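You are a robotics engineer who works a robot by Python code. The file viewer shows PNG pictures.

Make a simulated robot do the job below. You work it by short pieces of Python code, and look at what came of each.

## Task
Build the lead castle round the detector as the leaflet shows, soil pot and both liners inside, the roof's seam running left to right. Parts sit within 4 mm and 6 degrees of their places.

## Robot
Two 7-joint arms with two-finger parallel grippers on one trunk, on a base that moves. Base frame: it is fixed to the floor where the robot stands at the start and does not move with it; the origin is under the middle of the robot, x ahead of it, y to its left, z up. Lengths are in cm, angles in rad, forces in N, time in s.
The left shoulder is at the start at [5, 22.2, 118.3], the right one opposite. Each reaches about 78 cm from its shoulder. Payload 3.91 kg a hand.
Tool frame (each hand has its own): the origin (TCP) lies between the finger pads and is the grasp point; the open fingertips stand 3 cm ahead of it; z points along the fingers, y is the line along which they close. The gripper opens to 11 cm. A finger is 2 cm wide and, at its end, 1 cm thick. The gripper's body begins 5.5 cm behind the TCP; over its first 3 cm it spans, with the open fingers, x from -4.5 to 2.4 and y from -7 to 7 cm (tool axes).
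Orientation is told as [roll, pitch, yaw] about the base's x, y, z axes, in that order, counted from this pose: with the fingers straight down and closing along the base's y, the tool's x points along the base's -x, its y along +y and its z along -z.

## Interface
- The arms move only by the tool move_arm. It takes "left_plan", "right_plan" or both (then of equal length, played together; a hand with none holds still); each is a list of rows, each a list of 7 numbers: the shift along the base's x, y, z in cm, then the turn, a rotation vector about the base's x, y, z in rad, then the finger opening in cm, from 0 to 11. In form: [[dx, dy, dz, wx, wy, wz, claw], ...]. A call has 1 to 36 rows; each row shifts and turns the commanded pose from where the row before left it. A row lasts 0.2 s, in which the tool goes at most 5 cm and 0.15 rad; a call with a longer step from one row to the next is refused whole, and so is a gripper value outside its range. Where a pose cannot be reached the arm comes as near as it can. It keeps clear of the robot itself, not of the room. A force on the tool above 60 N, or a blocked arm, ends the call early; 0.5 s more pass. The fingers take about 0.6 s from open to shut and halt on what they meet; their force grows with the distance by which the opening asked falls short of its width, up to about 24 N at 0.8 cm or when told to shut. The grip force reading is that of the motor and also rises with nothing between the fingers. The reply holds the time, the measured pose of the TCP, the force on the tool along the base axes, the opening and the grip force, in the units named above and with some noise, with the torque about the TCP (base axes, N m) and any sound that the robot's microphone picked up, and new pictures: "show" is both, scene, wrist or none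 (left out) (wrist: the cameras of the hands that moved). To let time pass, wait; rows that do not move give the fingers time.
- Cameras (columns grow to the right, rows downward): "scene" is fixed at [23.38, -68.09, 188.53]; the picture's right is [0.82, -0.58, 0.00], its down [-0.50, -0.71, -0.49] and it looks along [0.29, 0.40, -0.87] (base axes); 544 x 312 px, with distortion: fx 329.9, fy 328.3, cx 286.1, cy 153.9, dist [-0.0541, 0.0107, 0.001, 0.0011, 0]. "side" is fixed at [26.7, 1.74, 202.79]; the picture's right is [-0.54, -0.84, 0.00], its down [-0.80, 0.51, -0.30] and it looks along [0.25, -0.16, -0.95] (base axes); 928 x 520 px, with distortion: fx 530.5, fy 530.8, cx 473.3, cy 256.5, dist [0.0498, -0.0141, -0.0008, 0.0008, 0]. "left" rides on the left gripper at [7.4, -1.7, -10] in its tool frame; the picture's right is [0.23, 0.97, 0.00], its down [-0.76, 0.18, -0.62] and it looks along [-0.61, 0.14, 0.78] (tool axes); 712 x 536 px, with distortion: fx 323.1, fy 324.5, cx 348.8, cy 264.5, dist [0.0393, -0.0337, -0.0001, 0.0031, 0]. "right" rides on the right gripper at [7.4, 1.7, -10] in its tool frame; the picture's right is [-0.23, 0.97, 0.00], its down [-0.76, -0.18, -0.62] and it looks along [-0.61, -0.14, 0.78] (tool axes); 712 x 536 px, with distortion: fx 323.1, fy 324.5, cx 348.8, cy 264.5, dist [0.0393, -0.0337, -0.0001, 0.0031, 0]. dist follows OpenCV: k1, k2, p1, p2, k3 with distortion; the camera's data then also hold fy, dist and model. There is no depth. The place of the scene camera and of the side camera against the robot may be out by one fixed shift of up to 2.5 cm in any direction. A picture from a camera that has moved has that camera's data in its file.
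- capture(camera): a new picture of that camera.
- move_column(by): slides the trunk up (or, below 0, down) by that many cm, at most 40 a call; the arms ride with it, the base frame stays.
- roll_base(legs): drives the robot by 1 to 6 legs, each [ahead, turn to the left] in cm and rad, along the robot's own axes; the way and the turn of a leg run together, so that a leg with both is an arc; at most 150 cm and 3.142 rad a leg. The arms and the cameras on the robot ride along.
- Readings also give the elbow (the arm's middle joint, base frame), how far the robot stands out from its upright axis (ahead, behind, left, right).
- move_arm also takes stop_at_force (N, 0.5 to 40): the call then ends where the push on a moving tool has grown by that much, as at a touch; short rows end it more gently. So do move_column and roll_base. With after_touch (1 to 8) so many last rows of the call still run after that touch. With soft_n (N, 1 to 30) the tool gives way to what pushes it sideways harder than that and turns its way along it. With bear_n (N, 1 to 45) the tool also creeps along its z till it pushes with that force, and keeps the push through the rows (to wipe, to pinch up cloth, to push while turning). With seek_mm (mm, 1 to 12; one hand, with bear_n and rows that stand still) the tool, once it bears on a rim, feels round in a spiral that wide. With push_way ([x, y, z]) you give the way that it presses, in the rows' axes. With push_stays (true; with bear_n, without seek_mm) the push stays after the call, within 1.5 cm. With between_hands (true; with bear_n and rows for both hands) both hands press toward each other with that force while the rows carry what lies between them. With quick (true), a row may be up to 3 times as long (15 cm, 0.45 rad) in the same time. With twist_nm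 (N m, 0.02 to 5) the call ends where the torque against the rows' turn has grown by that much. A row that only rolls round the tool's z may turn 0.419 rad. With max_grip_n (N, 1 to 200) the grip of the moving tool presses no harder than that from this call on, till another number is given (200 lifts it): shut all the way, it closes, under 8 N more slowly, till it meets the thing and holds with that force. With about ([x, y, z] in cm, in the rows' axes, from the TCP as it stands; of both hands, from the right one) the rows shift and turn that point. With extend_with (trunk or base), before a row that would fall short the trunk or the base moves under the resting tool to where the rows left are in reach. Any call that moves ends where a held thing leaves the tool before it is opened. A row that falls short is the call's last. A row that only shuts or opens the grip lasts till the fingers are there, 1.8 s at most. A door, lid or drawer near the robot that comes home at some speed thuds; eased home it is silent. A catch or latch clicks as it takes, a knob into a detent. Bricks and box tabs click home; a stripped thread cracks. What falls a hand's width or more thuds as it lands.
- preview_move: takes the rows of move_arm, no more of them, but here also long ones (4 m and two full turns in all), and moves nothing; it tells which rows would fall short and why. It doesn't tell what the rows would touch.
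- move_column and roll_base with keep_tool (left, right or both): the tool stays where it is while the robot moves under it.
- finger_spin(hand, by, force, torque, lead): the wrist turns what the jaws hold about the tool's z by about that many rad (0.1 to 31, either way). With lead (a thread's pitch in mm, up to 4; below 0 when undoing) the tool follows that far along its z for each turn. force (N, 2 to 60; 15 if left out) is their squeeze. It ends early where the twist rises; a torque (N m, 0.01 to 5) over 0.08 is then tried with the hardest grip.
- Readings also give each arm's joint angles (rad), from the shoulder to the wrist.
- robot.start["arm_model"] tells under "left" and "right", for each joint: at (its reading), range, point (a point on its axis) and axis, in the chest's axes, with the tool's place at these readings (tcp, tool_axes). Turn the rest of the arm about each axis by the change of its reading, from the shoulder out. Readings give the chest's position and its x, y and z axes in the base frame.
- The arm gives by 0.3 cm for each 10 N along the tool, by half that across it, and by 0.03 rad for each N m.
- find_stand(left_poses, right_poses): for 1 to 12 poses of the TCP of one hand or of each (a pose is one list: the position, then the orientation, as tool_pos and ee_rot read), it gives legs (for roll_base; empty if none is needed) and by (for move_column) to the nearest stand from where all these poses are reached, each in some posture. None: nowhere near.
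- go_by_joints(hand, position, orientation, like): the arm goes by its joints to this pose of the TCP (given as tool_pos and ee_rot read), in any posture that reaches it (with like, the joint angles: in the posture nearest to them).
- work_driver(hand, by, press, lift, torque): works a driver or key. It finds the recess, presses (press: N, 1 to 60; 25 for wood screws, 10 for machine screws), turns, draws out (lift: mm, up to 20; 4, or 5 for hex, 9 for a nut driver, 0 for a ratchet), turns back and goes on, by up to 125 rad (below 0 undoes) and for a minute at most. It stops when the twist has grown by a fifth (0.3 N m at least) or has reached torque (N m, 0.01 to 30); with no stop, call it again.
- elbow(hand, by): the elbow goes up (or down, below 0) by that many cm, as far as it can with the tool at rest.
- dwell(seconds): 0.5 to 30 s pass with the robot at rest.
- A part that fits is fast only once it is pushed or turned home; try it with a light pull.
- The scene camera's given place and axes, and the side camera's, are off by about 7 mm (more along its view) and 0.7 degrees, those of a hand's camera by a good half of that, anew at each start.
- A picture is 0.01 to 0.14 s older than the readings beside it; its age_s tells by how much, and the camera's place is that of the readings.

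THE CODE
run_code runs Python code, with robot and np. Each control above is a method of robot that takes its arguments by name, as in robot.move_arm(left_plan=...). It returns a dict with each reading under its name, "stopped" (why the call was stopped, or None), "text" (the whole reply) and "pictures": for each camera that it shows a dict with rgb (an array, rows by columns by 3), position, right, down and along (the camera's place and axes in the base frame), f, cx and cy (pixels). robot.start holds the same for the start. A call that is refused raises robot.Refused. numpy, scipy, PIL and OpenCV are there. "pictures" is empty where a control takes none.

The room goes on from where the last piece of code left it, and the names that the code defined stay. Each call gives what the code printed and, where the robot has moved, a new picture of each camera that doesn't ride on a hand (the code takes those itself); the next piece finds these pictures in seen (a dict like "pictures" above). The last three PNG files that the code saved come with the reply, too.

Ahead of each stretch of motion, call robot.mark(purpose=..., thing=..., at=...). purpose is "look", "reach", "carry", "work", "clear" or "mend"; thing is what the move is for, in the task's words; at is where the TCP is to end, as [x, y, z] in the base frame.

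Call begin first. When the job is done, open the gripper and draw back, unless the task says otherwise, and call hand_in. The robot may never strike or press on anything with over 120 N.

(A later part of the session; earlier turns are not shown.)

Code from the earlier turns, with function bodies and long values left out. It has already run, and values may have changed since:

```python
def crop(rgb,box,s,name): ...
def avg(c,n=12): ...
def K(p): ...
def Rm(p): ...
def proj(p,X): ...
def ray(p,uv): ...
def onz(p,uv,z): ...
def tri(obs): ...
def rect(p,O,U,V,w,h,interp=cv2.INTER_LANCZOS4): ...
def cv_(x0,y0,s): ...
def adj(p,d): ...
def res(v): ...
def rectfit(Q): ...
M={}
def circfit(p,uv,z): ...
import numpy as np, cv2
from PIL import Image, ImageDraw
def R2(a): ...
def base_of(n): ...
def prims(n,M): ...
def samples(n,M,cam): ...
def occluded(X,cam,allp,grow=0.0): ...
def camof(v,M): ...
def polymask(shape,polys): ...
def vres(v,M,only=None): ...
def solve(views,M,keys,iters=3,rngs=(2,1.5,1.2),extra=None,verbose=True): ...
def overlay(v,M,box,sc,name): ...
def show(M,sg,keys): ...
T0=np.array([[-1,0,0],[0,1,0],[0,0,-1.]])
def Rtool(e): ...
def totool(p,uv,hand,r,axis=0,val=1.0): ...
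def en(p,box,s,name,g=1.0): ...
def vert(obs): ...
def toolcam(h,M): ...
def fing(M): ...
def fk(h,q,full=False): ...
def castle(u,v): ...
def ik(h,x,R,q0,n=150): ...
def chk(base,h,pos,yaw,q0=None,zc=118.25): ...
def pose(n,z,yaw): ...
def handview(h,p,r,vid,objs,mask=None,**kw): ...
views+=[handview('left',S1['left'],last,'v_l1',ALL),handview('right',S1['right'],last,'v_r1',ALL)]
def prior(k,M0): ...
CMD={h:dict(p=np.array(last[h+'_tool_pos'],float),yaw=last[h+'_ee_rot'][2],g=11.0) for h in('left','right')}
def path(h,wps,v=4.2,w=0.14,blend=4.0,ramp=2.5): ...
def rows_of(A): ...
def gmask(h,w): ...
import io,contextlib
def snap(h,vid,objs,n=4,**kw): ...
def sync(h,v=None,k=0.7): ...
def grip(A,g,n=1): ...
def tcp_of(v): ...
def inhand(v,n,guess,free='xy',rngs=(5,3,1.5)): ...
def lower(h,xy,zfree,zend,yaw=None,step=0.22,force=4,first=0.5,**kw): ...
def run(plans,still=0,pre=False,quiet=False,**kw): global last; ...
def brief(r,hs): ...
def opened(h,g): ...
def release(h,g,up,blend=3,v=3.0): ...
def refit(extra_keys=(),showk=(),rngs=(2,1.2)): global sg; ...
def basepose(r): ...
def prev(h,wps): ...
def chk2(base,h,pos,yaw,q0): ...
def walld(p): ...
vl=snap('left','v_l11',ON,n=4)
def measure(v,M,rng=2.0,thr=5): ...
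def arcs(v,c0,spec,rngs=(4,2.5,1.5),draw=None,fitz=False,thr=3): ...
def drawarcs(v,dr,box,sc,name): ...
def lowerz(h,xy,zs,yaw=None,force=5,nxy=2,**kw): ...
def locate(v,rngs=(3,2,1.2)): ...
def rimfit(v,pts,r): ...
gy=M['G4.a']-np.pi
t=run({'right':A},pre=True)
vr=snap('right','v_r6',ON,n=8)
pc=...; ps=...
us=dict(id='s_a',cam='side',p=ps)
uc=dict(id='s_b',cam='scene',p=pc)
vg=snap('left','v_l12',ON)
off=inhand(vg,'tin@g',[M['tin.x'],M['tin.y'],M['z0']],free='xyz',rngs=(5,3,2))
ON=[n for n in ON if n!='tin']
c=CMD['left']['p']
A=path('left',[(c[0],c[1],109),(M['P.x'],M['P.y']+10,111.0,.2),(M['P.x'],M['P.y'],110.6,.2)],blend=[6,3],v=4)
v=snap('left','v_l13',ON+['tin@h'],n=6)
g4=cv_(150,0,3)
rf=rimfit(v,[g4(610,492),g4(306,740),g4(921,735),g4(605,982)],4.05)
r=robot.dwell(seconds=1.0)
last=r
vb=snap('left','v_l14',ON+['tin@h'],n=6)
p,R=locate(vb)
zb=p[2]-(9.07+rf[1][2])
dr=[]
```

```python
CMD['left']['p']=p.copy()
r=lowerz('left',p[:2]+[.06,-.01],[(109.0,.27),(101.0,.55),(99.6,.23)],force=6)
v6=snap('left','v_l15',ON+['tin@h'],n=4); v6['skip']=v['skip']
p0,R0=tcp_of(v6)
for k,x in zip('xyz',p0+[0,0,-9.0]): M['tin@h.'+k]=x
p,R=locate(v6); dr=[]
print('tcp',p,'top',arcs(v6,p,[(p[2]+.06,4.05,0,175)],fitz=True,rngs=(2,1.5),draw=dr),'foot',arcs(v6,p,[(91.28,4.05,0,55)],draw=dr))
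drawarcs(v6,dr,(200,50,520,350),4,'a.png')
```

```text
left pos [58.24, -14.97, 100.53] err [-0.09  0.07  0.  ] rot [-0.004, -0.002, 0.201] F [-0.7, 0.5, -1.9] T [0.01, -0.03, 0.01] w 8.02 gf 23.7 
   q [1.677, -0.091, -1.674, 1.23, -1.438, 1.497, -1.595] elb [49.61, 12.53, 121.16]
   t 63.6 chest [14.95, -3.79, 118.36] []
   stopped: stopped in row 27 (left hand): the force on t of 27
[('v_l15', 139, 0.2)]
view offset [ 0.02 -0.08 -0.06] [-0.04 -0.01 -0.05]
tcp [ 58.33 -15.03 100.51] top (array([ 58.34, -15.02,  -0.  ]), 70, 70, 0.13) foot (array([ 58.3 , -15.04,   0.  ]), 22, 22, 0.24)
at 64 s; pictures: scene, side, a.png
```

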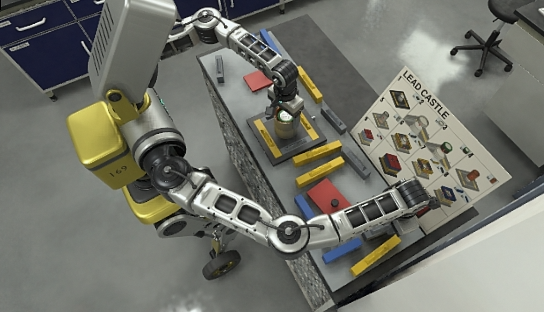

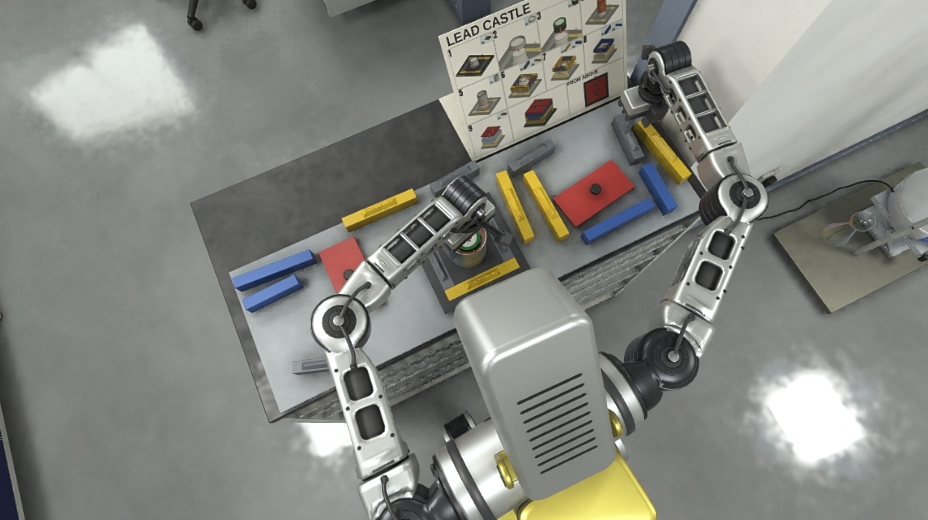

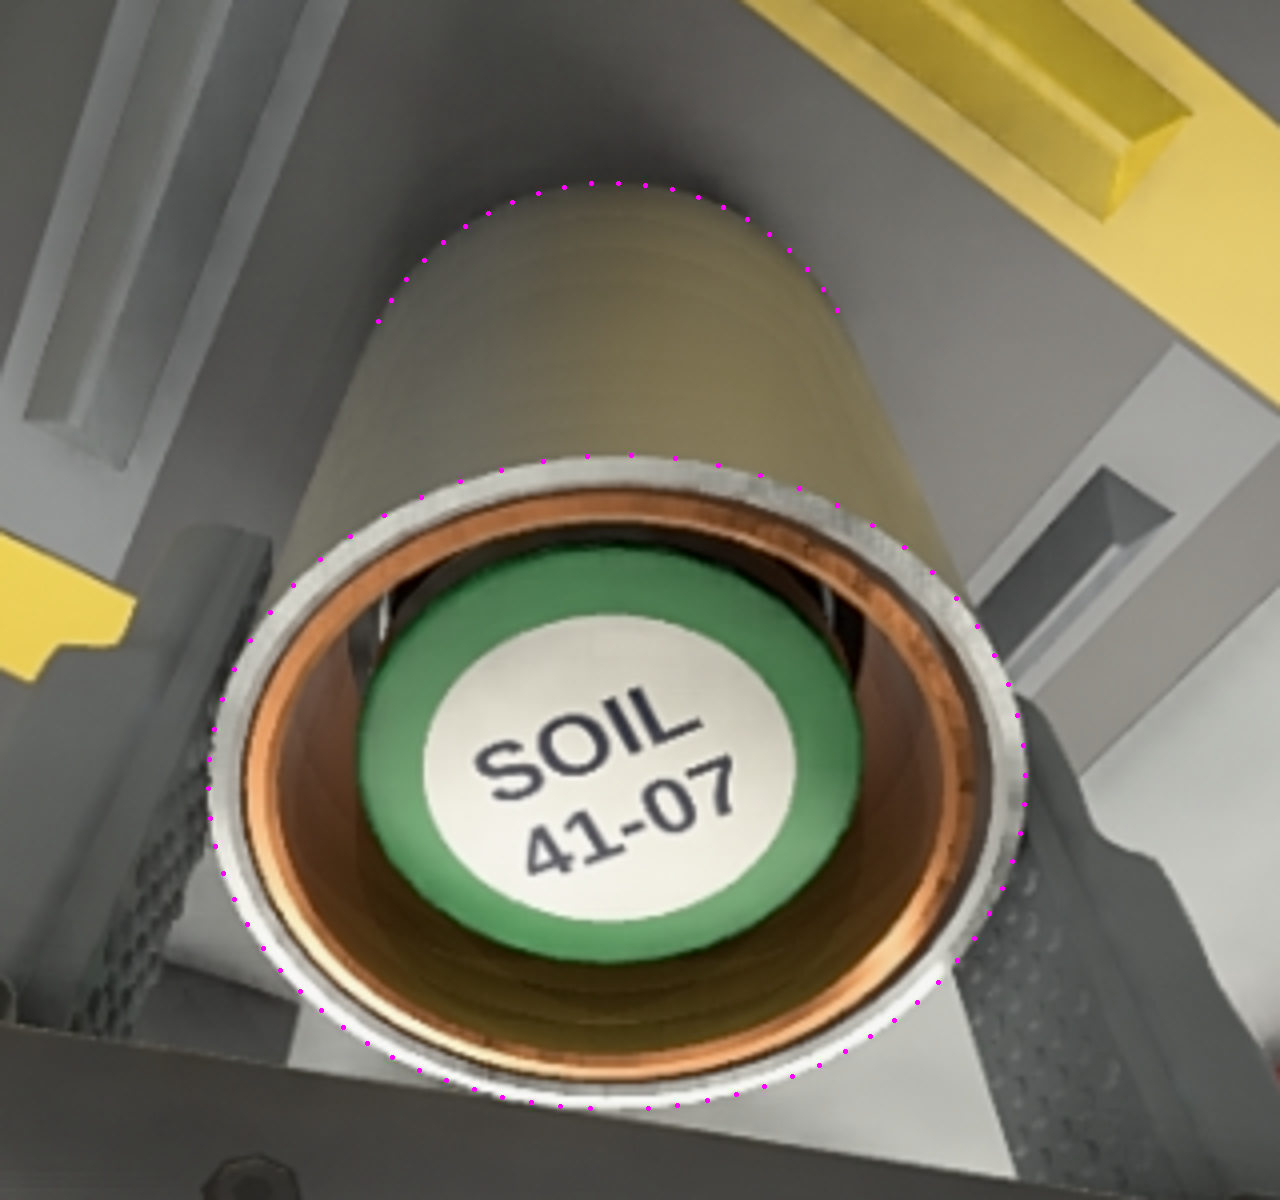

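```python
CMD['left']['p']=p.copy()
M['tin@c.x'],M['tin@c.y'],M['tin@c.z']=58.31,-15.03,M['P.z']+.1
ON=ON+['tin@c']
robot.mark(purpose="clear",thing="grey liner",at=[58.3,-15.0,106])
run({'left':opened('left',9.8)},quiet=True)
A=path('left',[(None,None,107.5),(M['G1.x'],M['G1.y']-3,104.5,M['G1.a']-.1,3.9),(M['G1.x'],M['G1.y'],100.5,M['G1.a'],3.9)],blend=[2.5,3])
t=run({'left':A},pre=True); assert 'every row' in t
robot.mark(purpose="reach",thing="short grey brick",at=[M['G1.x'],M['G1.y'],94.3])
run({'left':A})
vl=snap('left','v_l16',ON); views.append(vl)
refit([],('G1','H','W','LS','LL','v_l16'))
sync('left',vl)
overlay(vl,M,(0,0,712,400),2.5,'a.png')
```

```text
13 rows: every row is in reach
left pos [52.81, 23.17, 100.42] err [-0.35  0.09 -0.08] rot [0.001, -0.001, 1.118] F [0.3, 0.2, -0.6] T [0.02, 0.01, 0.01] w 3.95 gf 0.0 
   q [1.74, 1.204, -1.726, 2.103, -1.517, 1.541, -1.1] elb [33.83, 45.31, 119.76]
   t 67.4 chest [14.94, -3.78, 118.34] []
[('v_side', 633, 0.08), ('v_scene', 624, 0.11), ('v_l0', 475, 0.16), ('v_r0', 442, 0.2), ('v_l1', 689, 0.18), ('v_r1', 527, 0.2), ('s_side1', 101, 0.08), ('v_l2', 202, 0.23), ('v_l4', 209, 0.17), ('v_l6', 140, 0.18), ('v_l8', 135, 0.18), ('v_l10', 254, 0.22), ('s_side2', 129, 0.07), ('v_r2', 239, 0.18), ('v_l11', 203, 0.17), ('s_scene2', 105, 0.09), ('v_r4', 169, 0.17), ('v_r6', 161, 0.17), ('v_l16', 79, 0.42)]
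G1.x 53.15±0.03; G1.y 23.08±0.03; G1.a 63.89±0.14; W 2.39±0.01; H 3.37±0.01; LL 16.93±0.02; LS 11.71±0.02; v_l16.tx 0.02±0.04; v_l16.ty -0.04±0.04; v_l16.tz 0.01±0.04; v_l16.rx -0.03±0.07; v_l16.ry -0.02±0.06; v_l16.rz -0.04±0.06
at 67 s; pictures: scene, side, a.png
```

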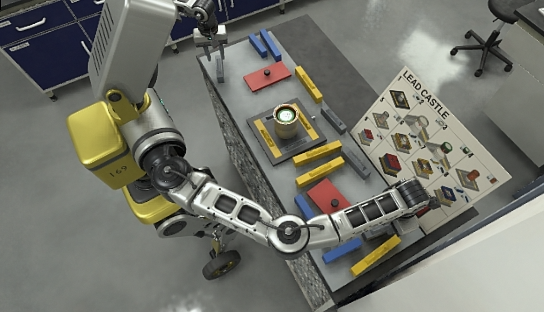

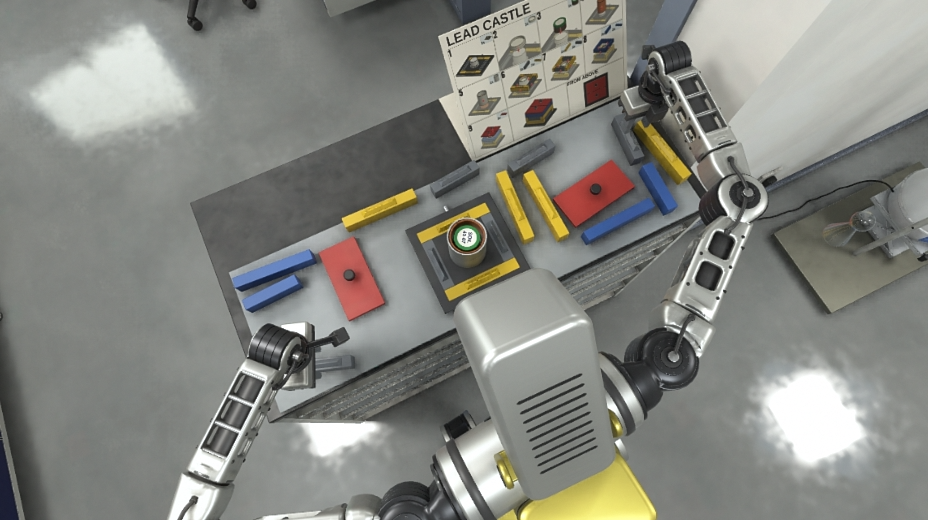

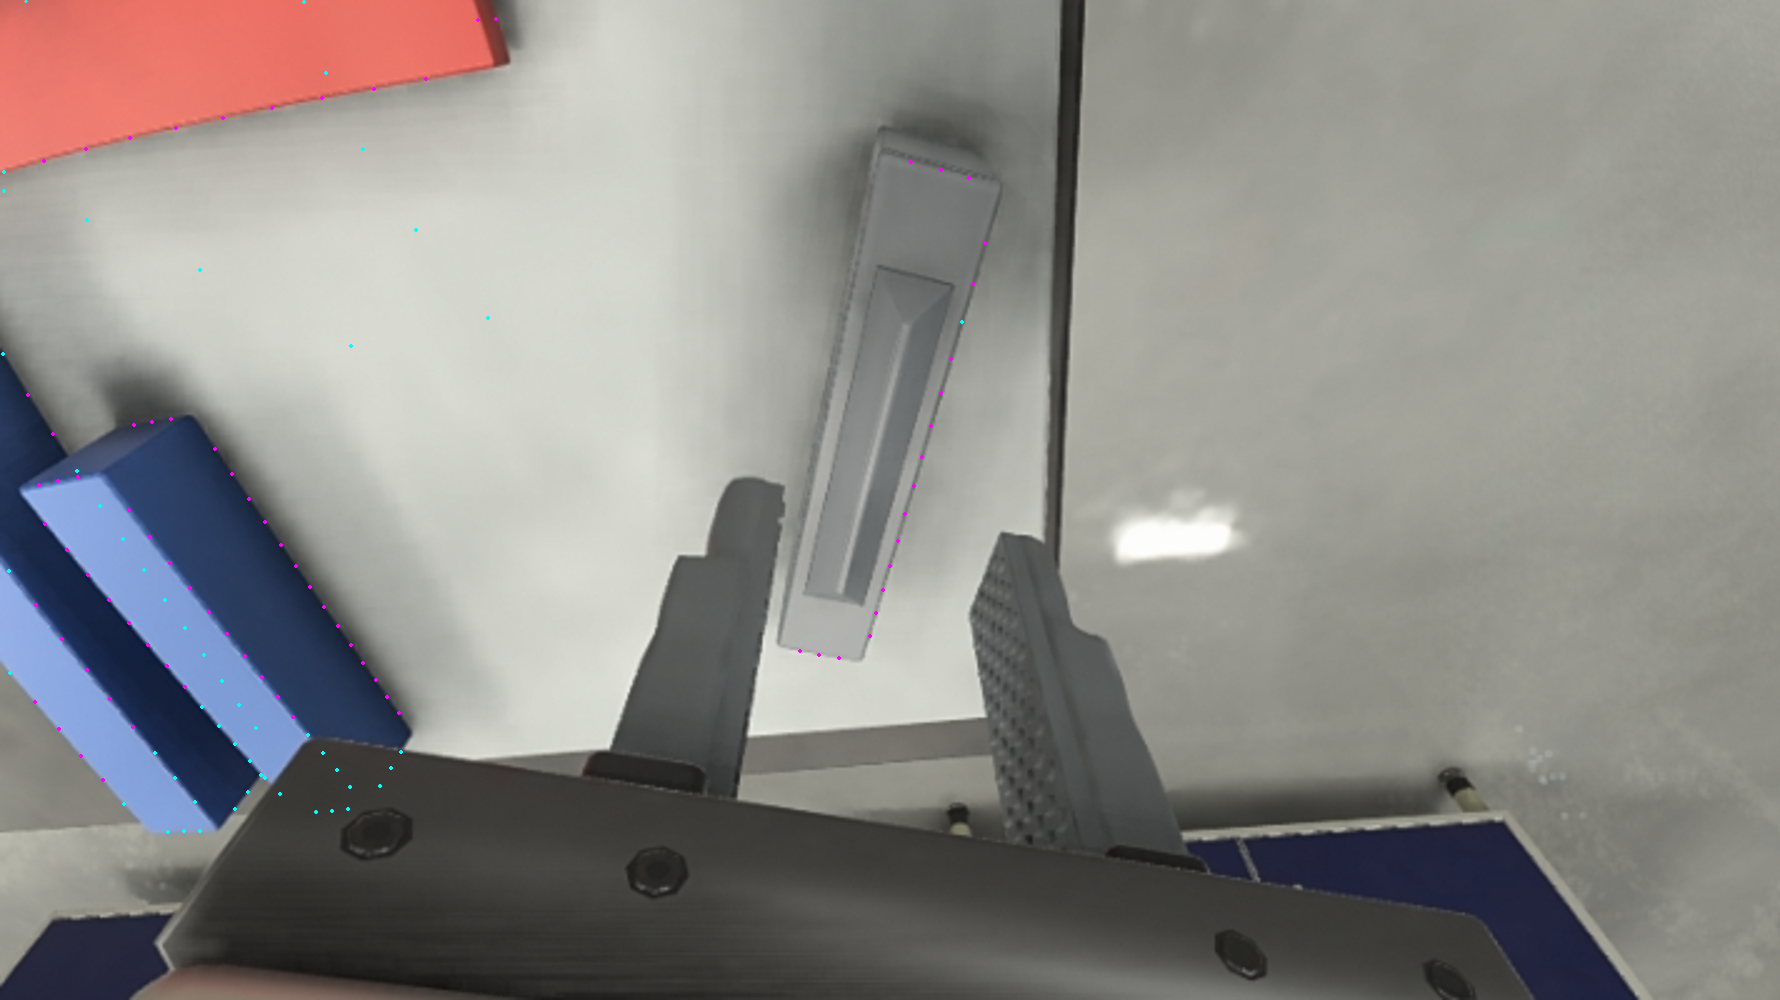

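```python
HELD={}
def pick(h,n,yaw,z=94.37,g=1.2,dxy=(0,0)):
    x,y=M[n+'.x']+dxy[0],M[n+'.y']+dxy[1]; c=CMD[h]['p']
    A=grip(path(h,[(x,y,max(z+3,min(c[2]-1.5,z+4)),yaw),(x,y,z,yaw)],v=2.8,blend=1),g)
    run({h:A},still=2)
    vg=snap(h,'v_g'+n,ON,n=4); vg['skip']=[n]; 
    p,R=locate(vg,rngs=(2,1.2)); CMD[h]['p']=(p+CMD[h]['p']*.3)/1.3
    off=(np.array([M[n+'.x'],M[n+'.y'],M['z0']])-p)@R; HELD[h]=dict(n=n,off=off,vg=vg); print('offset in tool',off)
    ON.remove(n); return vg
vg=pick('left','G1',M['G1.a'])
overlay(vg,M,(150,0,560,400),2.5,'a.png')
```

```text
left pos [53.17, 22.98, 94.44] err [ 0.02 -0.1   0.07] rot [0.001, -0.001, 1.118] F [-2.3, 1.5, -0.4] T [-0.04, -0.05, 0.02] w 2.42 gf 24.0 
   q [1.66, 1.178, -1.843, 2.079, -1.634, 1.389, -1.093] elb [34.67, 44.91, 118.74]
   t 69.7 chest [14.9, -3.81, 118.09] []
[('v_gG1', 22, 0.18)]
view offset [ 0.02  0.03 -0.03] [-0.01  0.02  0.01]
offset in tool [-0.01  0.01  4.4 ]
at 70 s; pictures: scene, side, a.png
```

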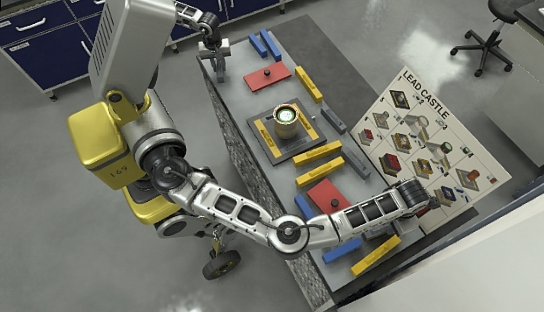

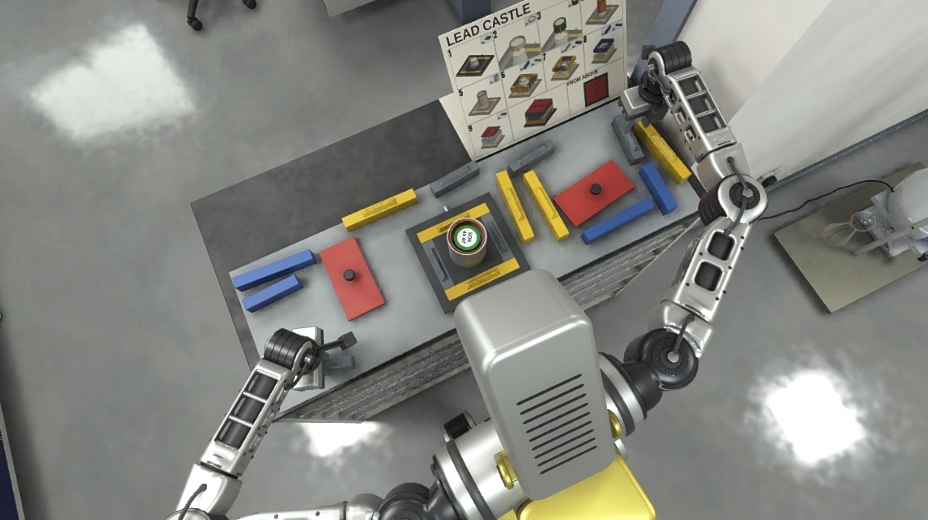

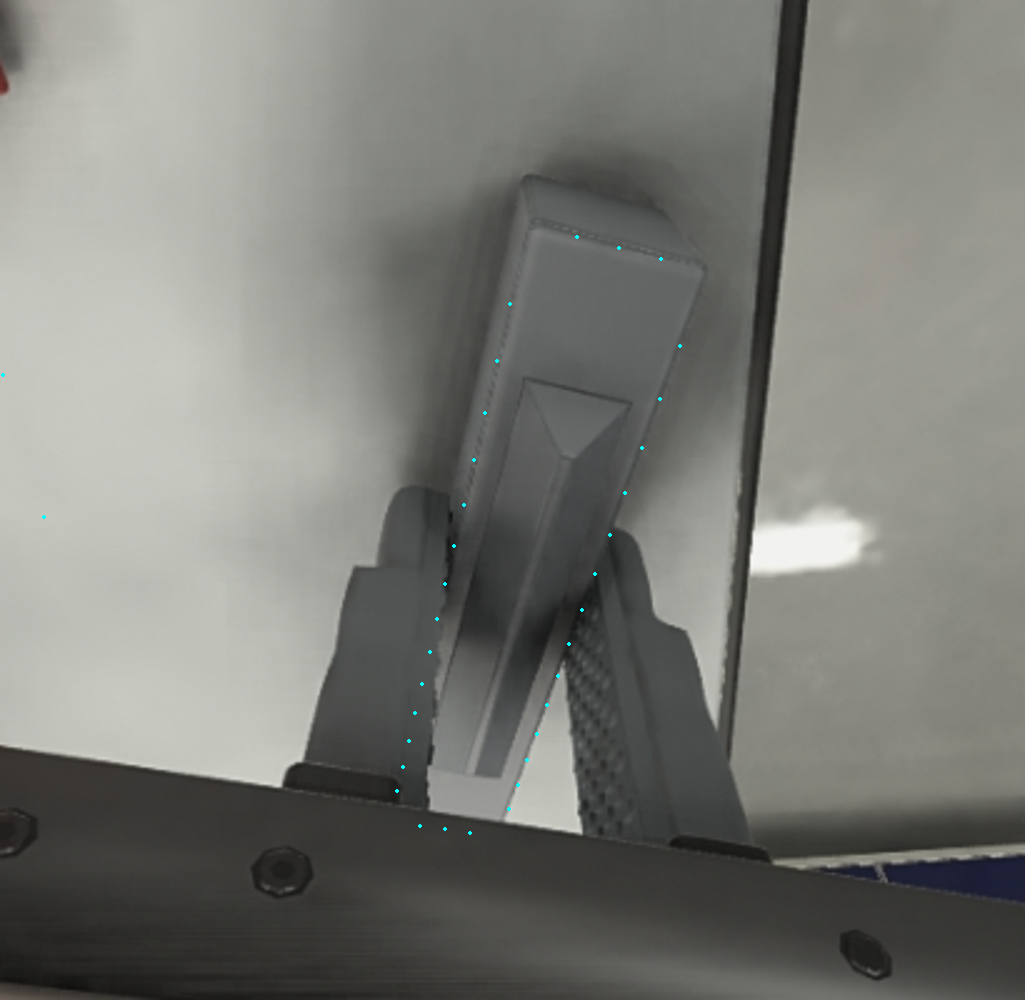

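```python
def slip(va,vb,box=(300,60,440,330)):
    out=[]
    for u in (va,vb): out.append(u['p']['rgb'][box[1]:box[3],box[0]:box[2]])
    Image.fromarray(np.hstack(out)).resize(((box[2]-box[0])*8,(box[3]-box[1])*4),Image.BICUBIC).save('b.png')
PA=M['P.a']; OFFC=7.25
def seat(k): return M['P.z']+k*M['H']
tx=castle(0,OFFC); hv=castle(0,OFFC+.8)
robot.mark(purpose="carry",thing="short grey brick",at=[*tx,seat(0)+4.4])
run({'left':path('left',[(None,None,96.2)],v=1.5)})
vb=snap('left','v_tmp',ON,n=3); slip(vg,vb)
print(last['left_ft_force'])
```

```text
left pos [53.24, 23.22, 96.11] err [ 0.08  0.16 -0.09] rot [0.003, -0.001, 1.118] F [-0.1, -0.5, -10.3] T [0.01, 0.0, 0.01] w 2.42 gf 23.6 
   q [1.691, 1.185, -1.813, 2.08, -1.595, 1.435, -1.1] elb [34.3, 44.45, 119.22]
   t 70.7 chest [14.93, -3.67, 118.08] []
[-0.1, -0.5, -10.3]
at 71 s; pictures: scene, side, b.png
```

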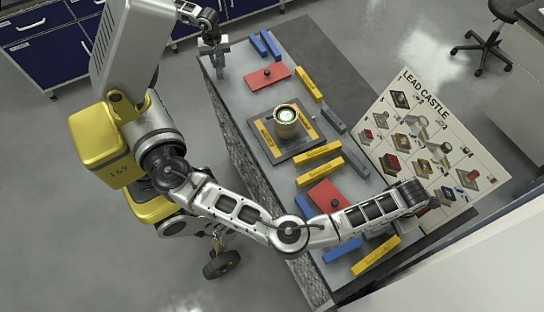

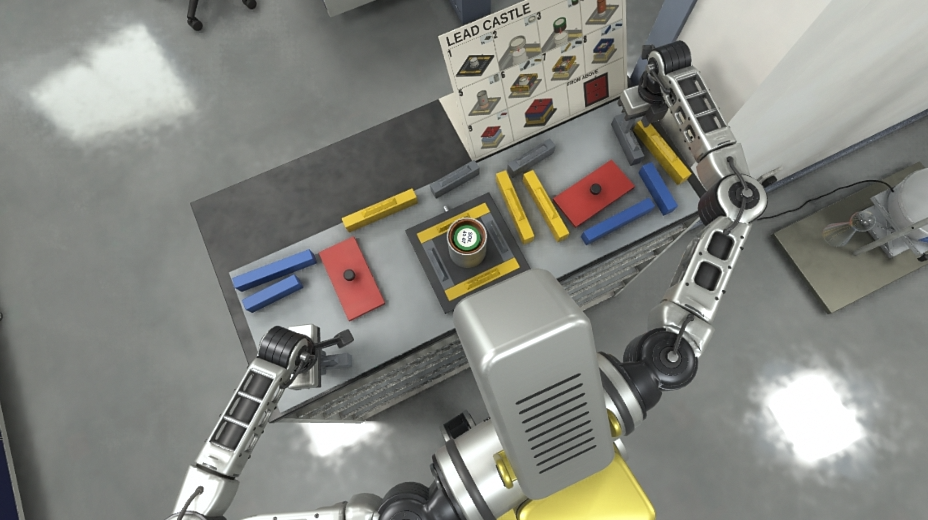

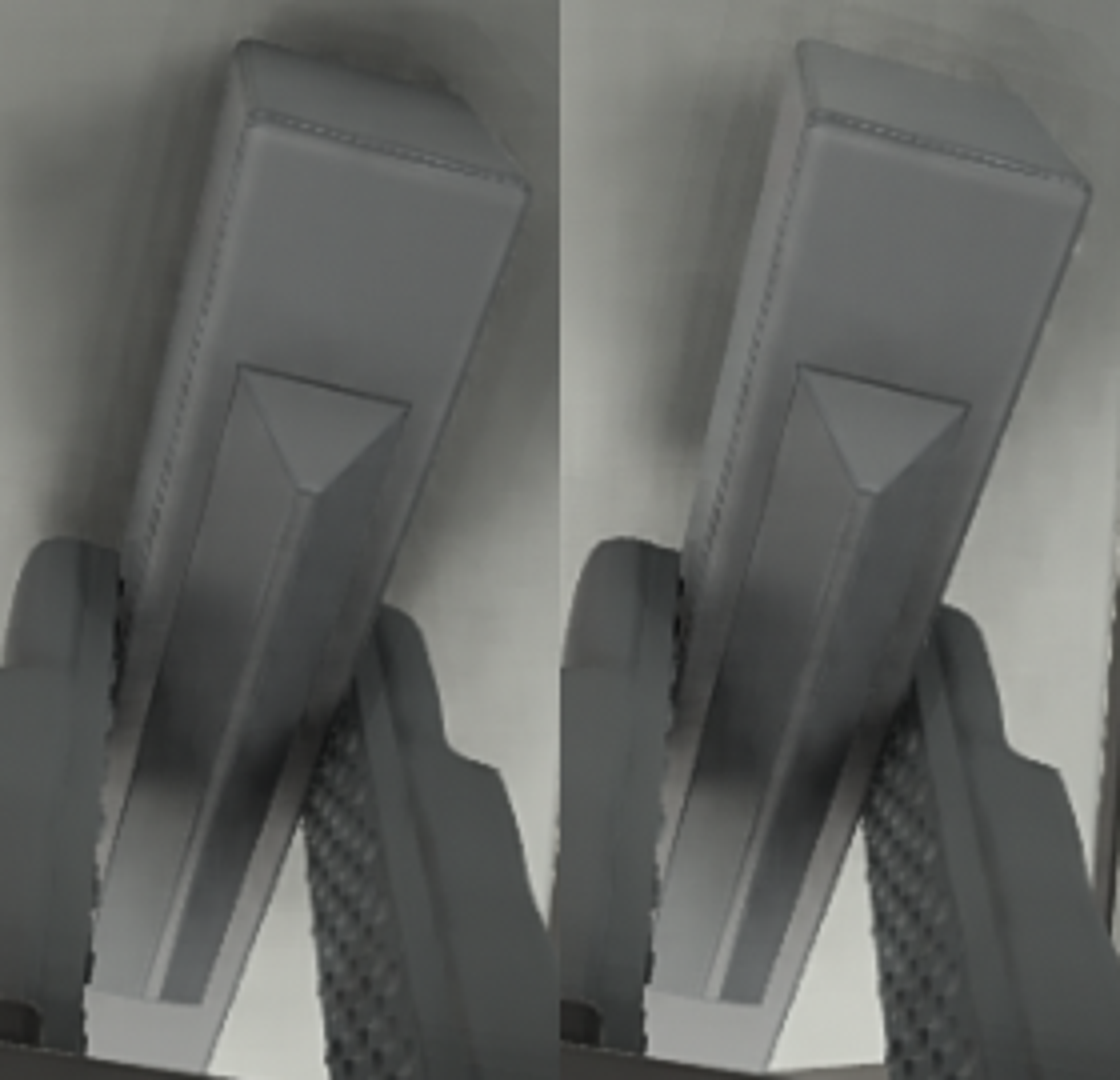

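```python
def yaw_of(R): return np.arctan2(-R[1,0],-R[0,0])
def hover_look(h,vid,name='a.png',skip=('pot@c','dish@c','D','cu@c')):
    H=HELD[h]; n=H['n']+'@h'; v=snap(h,vid,ON+[n],n=4 if h=='left' else 8); p,R=tcp_of(v)
    for k,x in zip('xyza',[*(p+R@H['off']),yaw_of(R)]): M[n+'.'+k]=x
    v['skip']=[n]+list(skip); p,R=locate(v)
    for k,x in zip('xyza',[*(p+R@H['off']),yaw_of(R)]): M[n+'.'+k]=x
    y=yaw_of(R); y+=2*np.pi*np.round((CMD[h]['yaw']-y)/(2*np.pi)); CMD[h]['p']=p.copy(); CMD[h]['yaw']=y
    c=R2(-M['P.a'])@(p+R@H['off']-[M['P.x'],M['P.y'],M['P.z']])
    print('tcp',p,'part in castle frame',c,'yaw rel',round(np.degrees((y-M['P.a']+np.pi/4)%(np.pi/2)-np.pi/4),2),'tilt',R[:2,2].round(4))
    overlay(v,M,(0,0,712,400),2.5,name); H['v']=v; H['R']=R; return v
A=path('left',[(None,None,100.3),(hv[0],hv[1]+7,100.3,PA),(hv[0],hv[1],99.6,PA),(hv[0],hv[1],98.0,PA)],blend=[3,3,1],v=3.6)
t=run({'left':A},pre=True); assert 'every row' in t
run({'left':A})
v=hover_look('left','v_hG1'); slip(vg,v)
```

```text
14 rows: every row is in reach
left pos [59.33, -6.94, 98.02] err [0.19 0.11 0.02] rot [-0.005, 0.0, -0.11] F [0.2, -0.2, -10.2] T [0.01, -0.04, 0.01] w 2.42 gf 24.1 
   q [1.623, 0.173, -1.688, 1.473, -1.508, 1.464, -1.925] elb [50.29, 20.34, 119.66]
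   t 74.0 chest [15.19, -3.71, 118.56] []
[('v_hG1', 122, 0.2)]
view offset [ 0.02 -0.06 -0.09] [-0.04  0.05  0.  ]
tcp [59.34 -7.01 97.94] part in castle frame [0.2  8.1  2.26] yaw rel -0.01 tilt [-0. -0.]
at 74 s; pictures: scene, side, a.png, b.png
```

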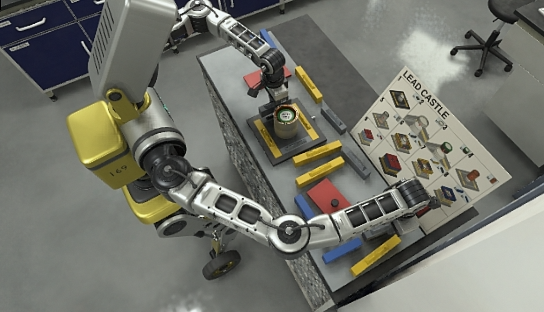

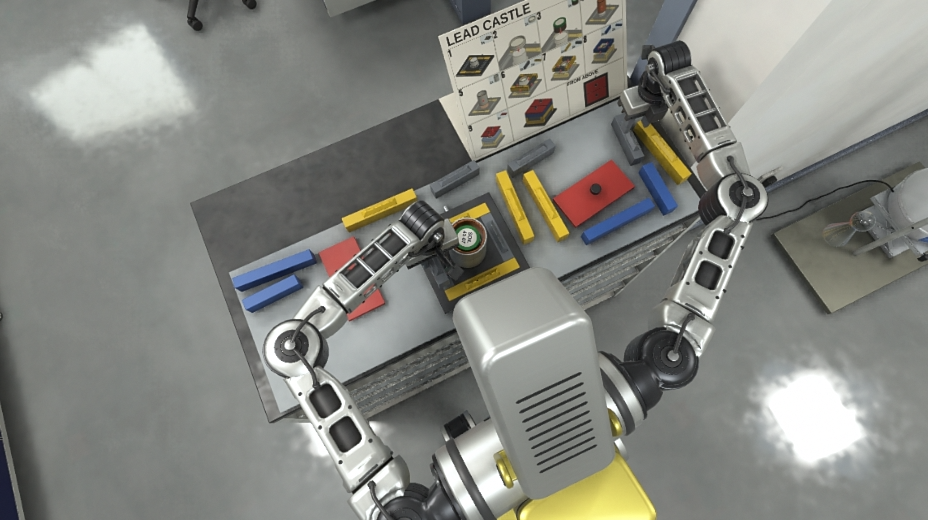

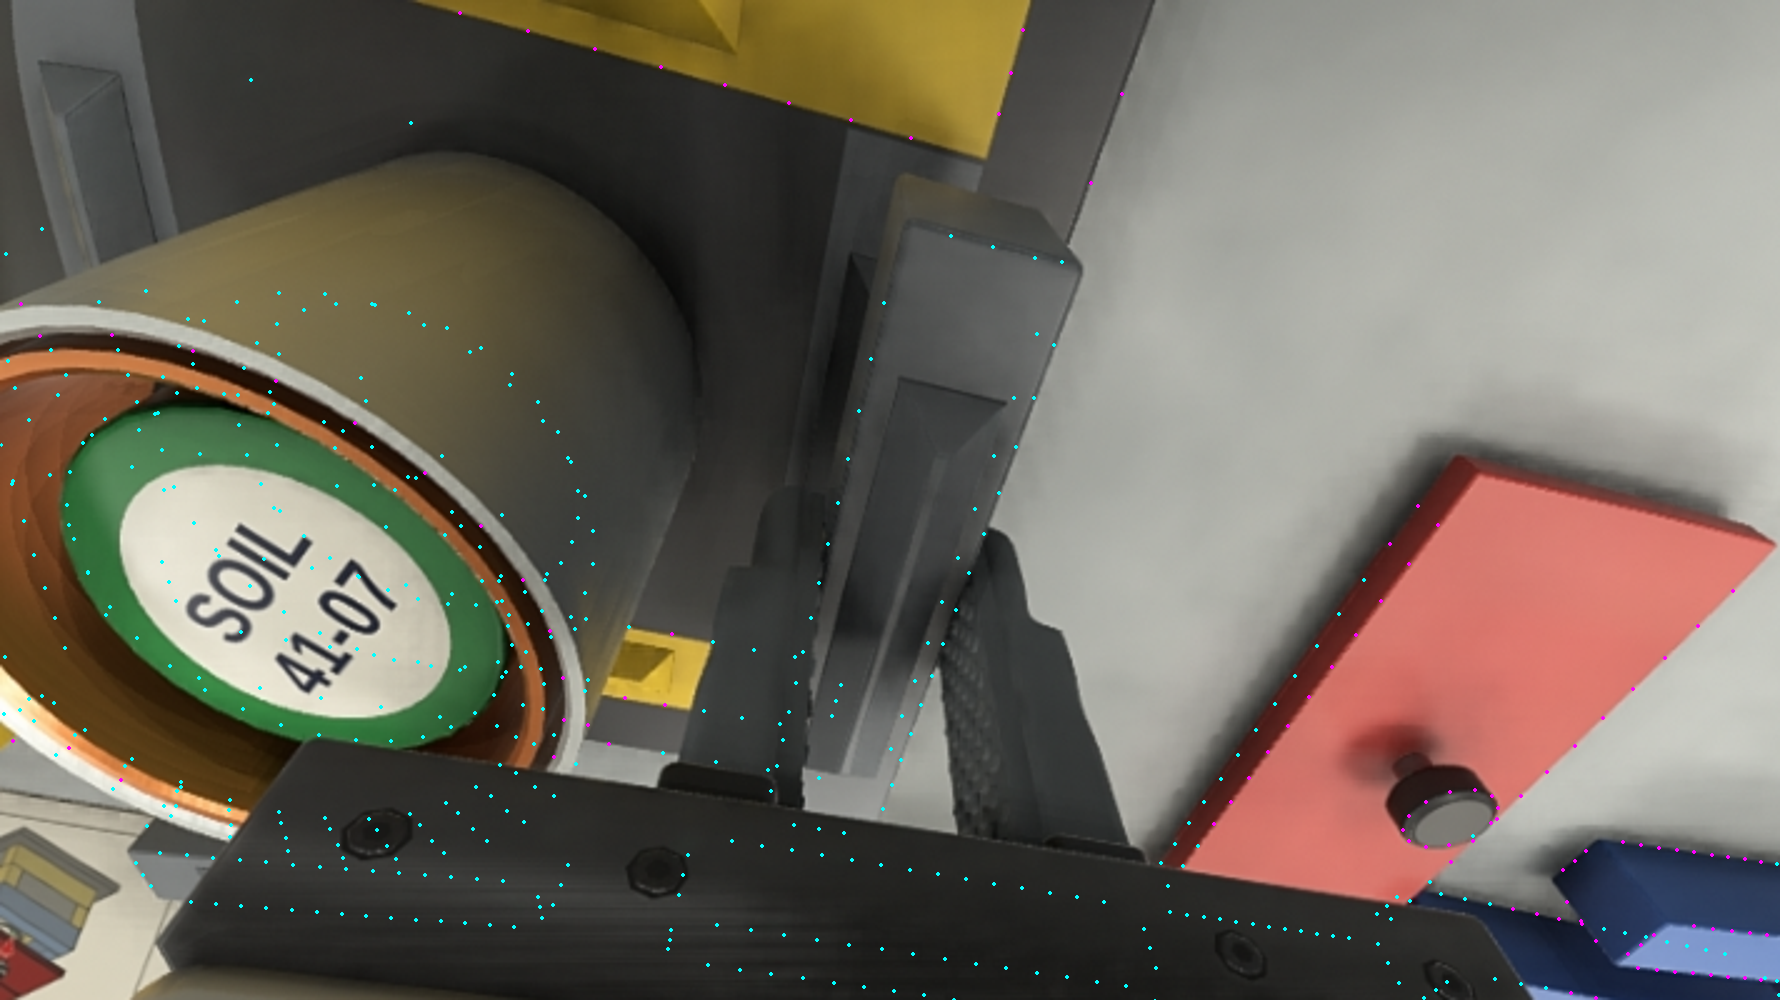

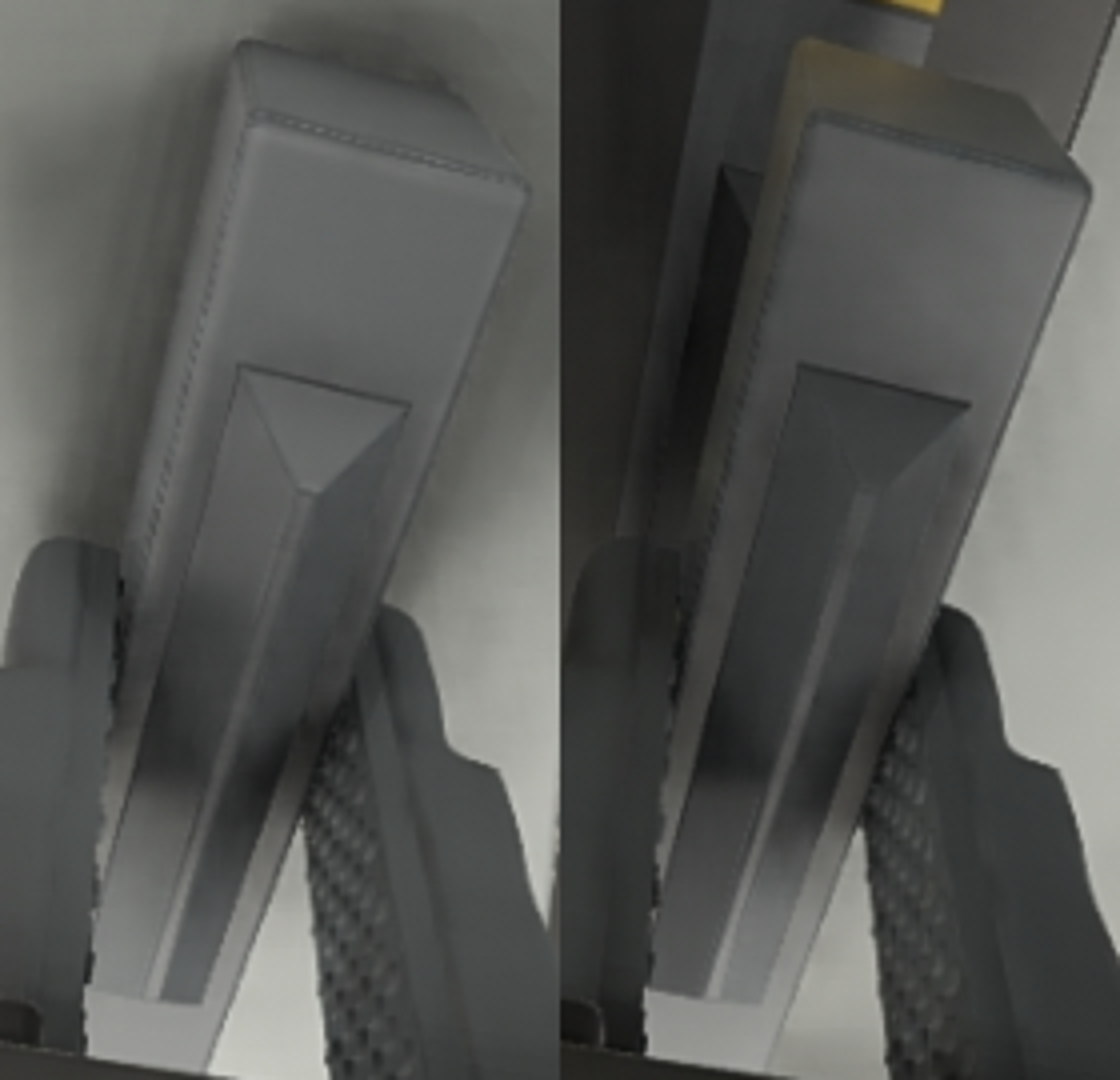

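```python
def set_down(h,uv,k,force=9,nxy=3,below=.6,zs=None):
    H=HELD[h]; c=CMD[h]; yaw=M['P.a']+np.pi/2*np.round((c['yaw']-M['P.a'])/(np.pi/2))
    Rt=R2(yaw)@T0; t=castle(*uv)-(Rt@H['off'])[:2]; zs_=seat(k)+H['off'][2]
    r=lowerz(h,t,zs or [(zs_+.75,.5),(zs_-below,.23)],yaw=yaw,force=force,nxy=nxy)
    v=snap(h,'v_s'+H['n'],ON+[H['n']+'@h'],n=4 if h=='left' else 8); p,R=tcp_of(v); n=H['n']+'@h'
    for kk,x in zip('xyza',[*(p+R@H['off']),yaw_of(R)]): M[n+'.'+kk]=x
    v['skip']=[n,'pot@c','dish@c','D','cu@c']; p,R=locate(v)
    for kk,x in zip('xyza',[*(p+R@H['off']),yaw_of(R)]): M[n+'.'+kk]=x
    cc=R2(-M['P.a'])@(p+R@H['off']-[M['P.x'],M['P.y'],seat(k)])
    print('part in castle frame, height over its seat',cc,'yaw rel',round(np.degrees((yaw_of(R)-M['P.a']+np.pi/4)%(np.pi/2)-np.pi/4),2))
    c['p']=p.copy(); overlay(v,M,(0,0,712,400),2.5,'a.png'); H.update(uv=uv,k=k,vs=v); return v
v=set_down('left',(0,OFFC),0); slip(vg,v)
```

```text
left pos [59.08, -7.88, 95.71] err [ 0.04 -0.03  0.  ] rot [-0.004, 0.0, -0.11] F [-0.9, 0.4, -7.6] T [0.05, -0.04, 0.02] w 2.42 gf 24.2 
   q [1.585, 0.143, -1.712, 1.45, -1.539, 1.431, -1.913] elb [50.13, 19.55, 118.72]
   t 76.5 chest [15.0, -3.86, 118.42] []
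   stopped: stopped in row 10 (left hand): the force on t of 10
[('v_sG1', 87, 0.21)]
view offset [ 0.02 -0.03 -0.04] [ 0.02 -0.06 -0.01]
part in castle frame, height over its seat [0.03 7.27 0.05] yaw rel 0.04
at 77 s; pictures: scene, side, a.png, b.png
```

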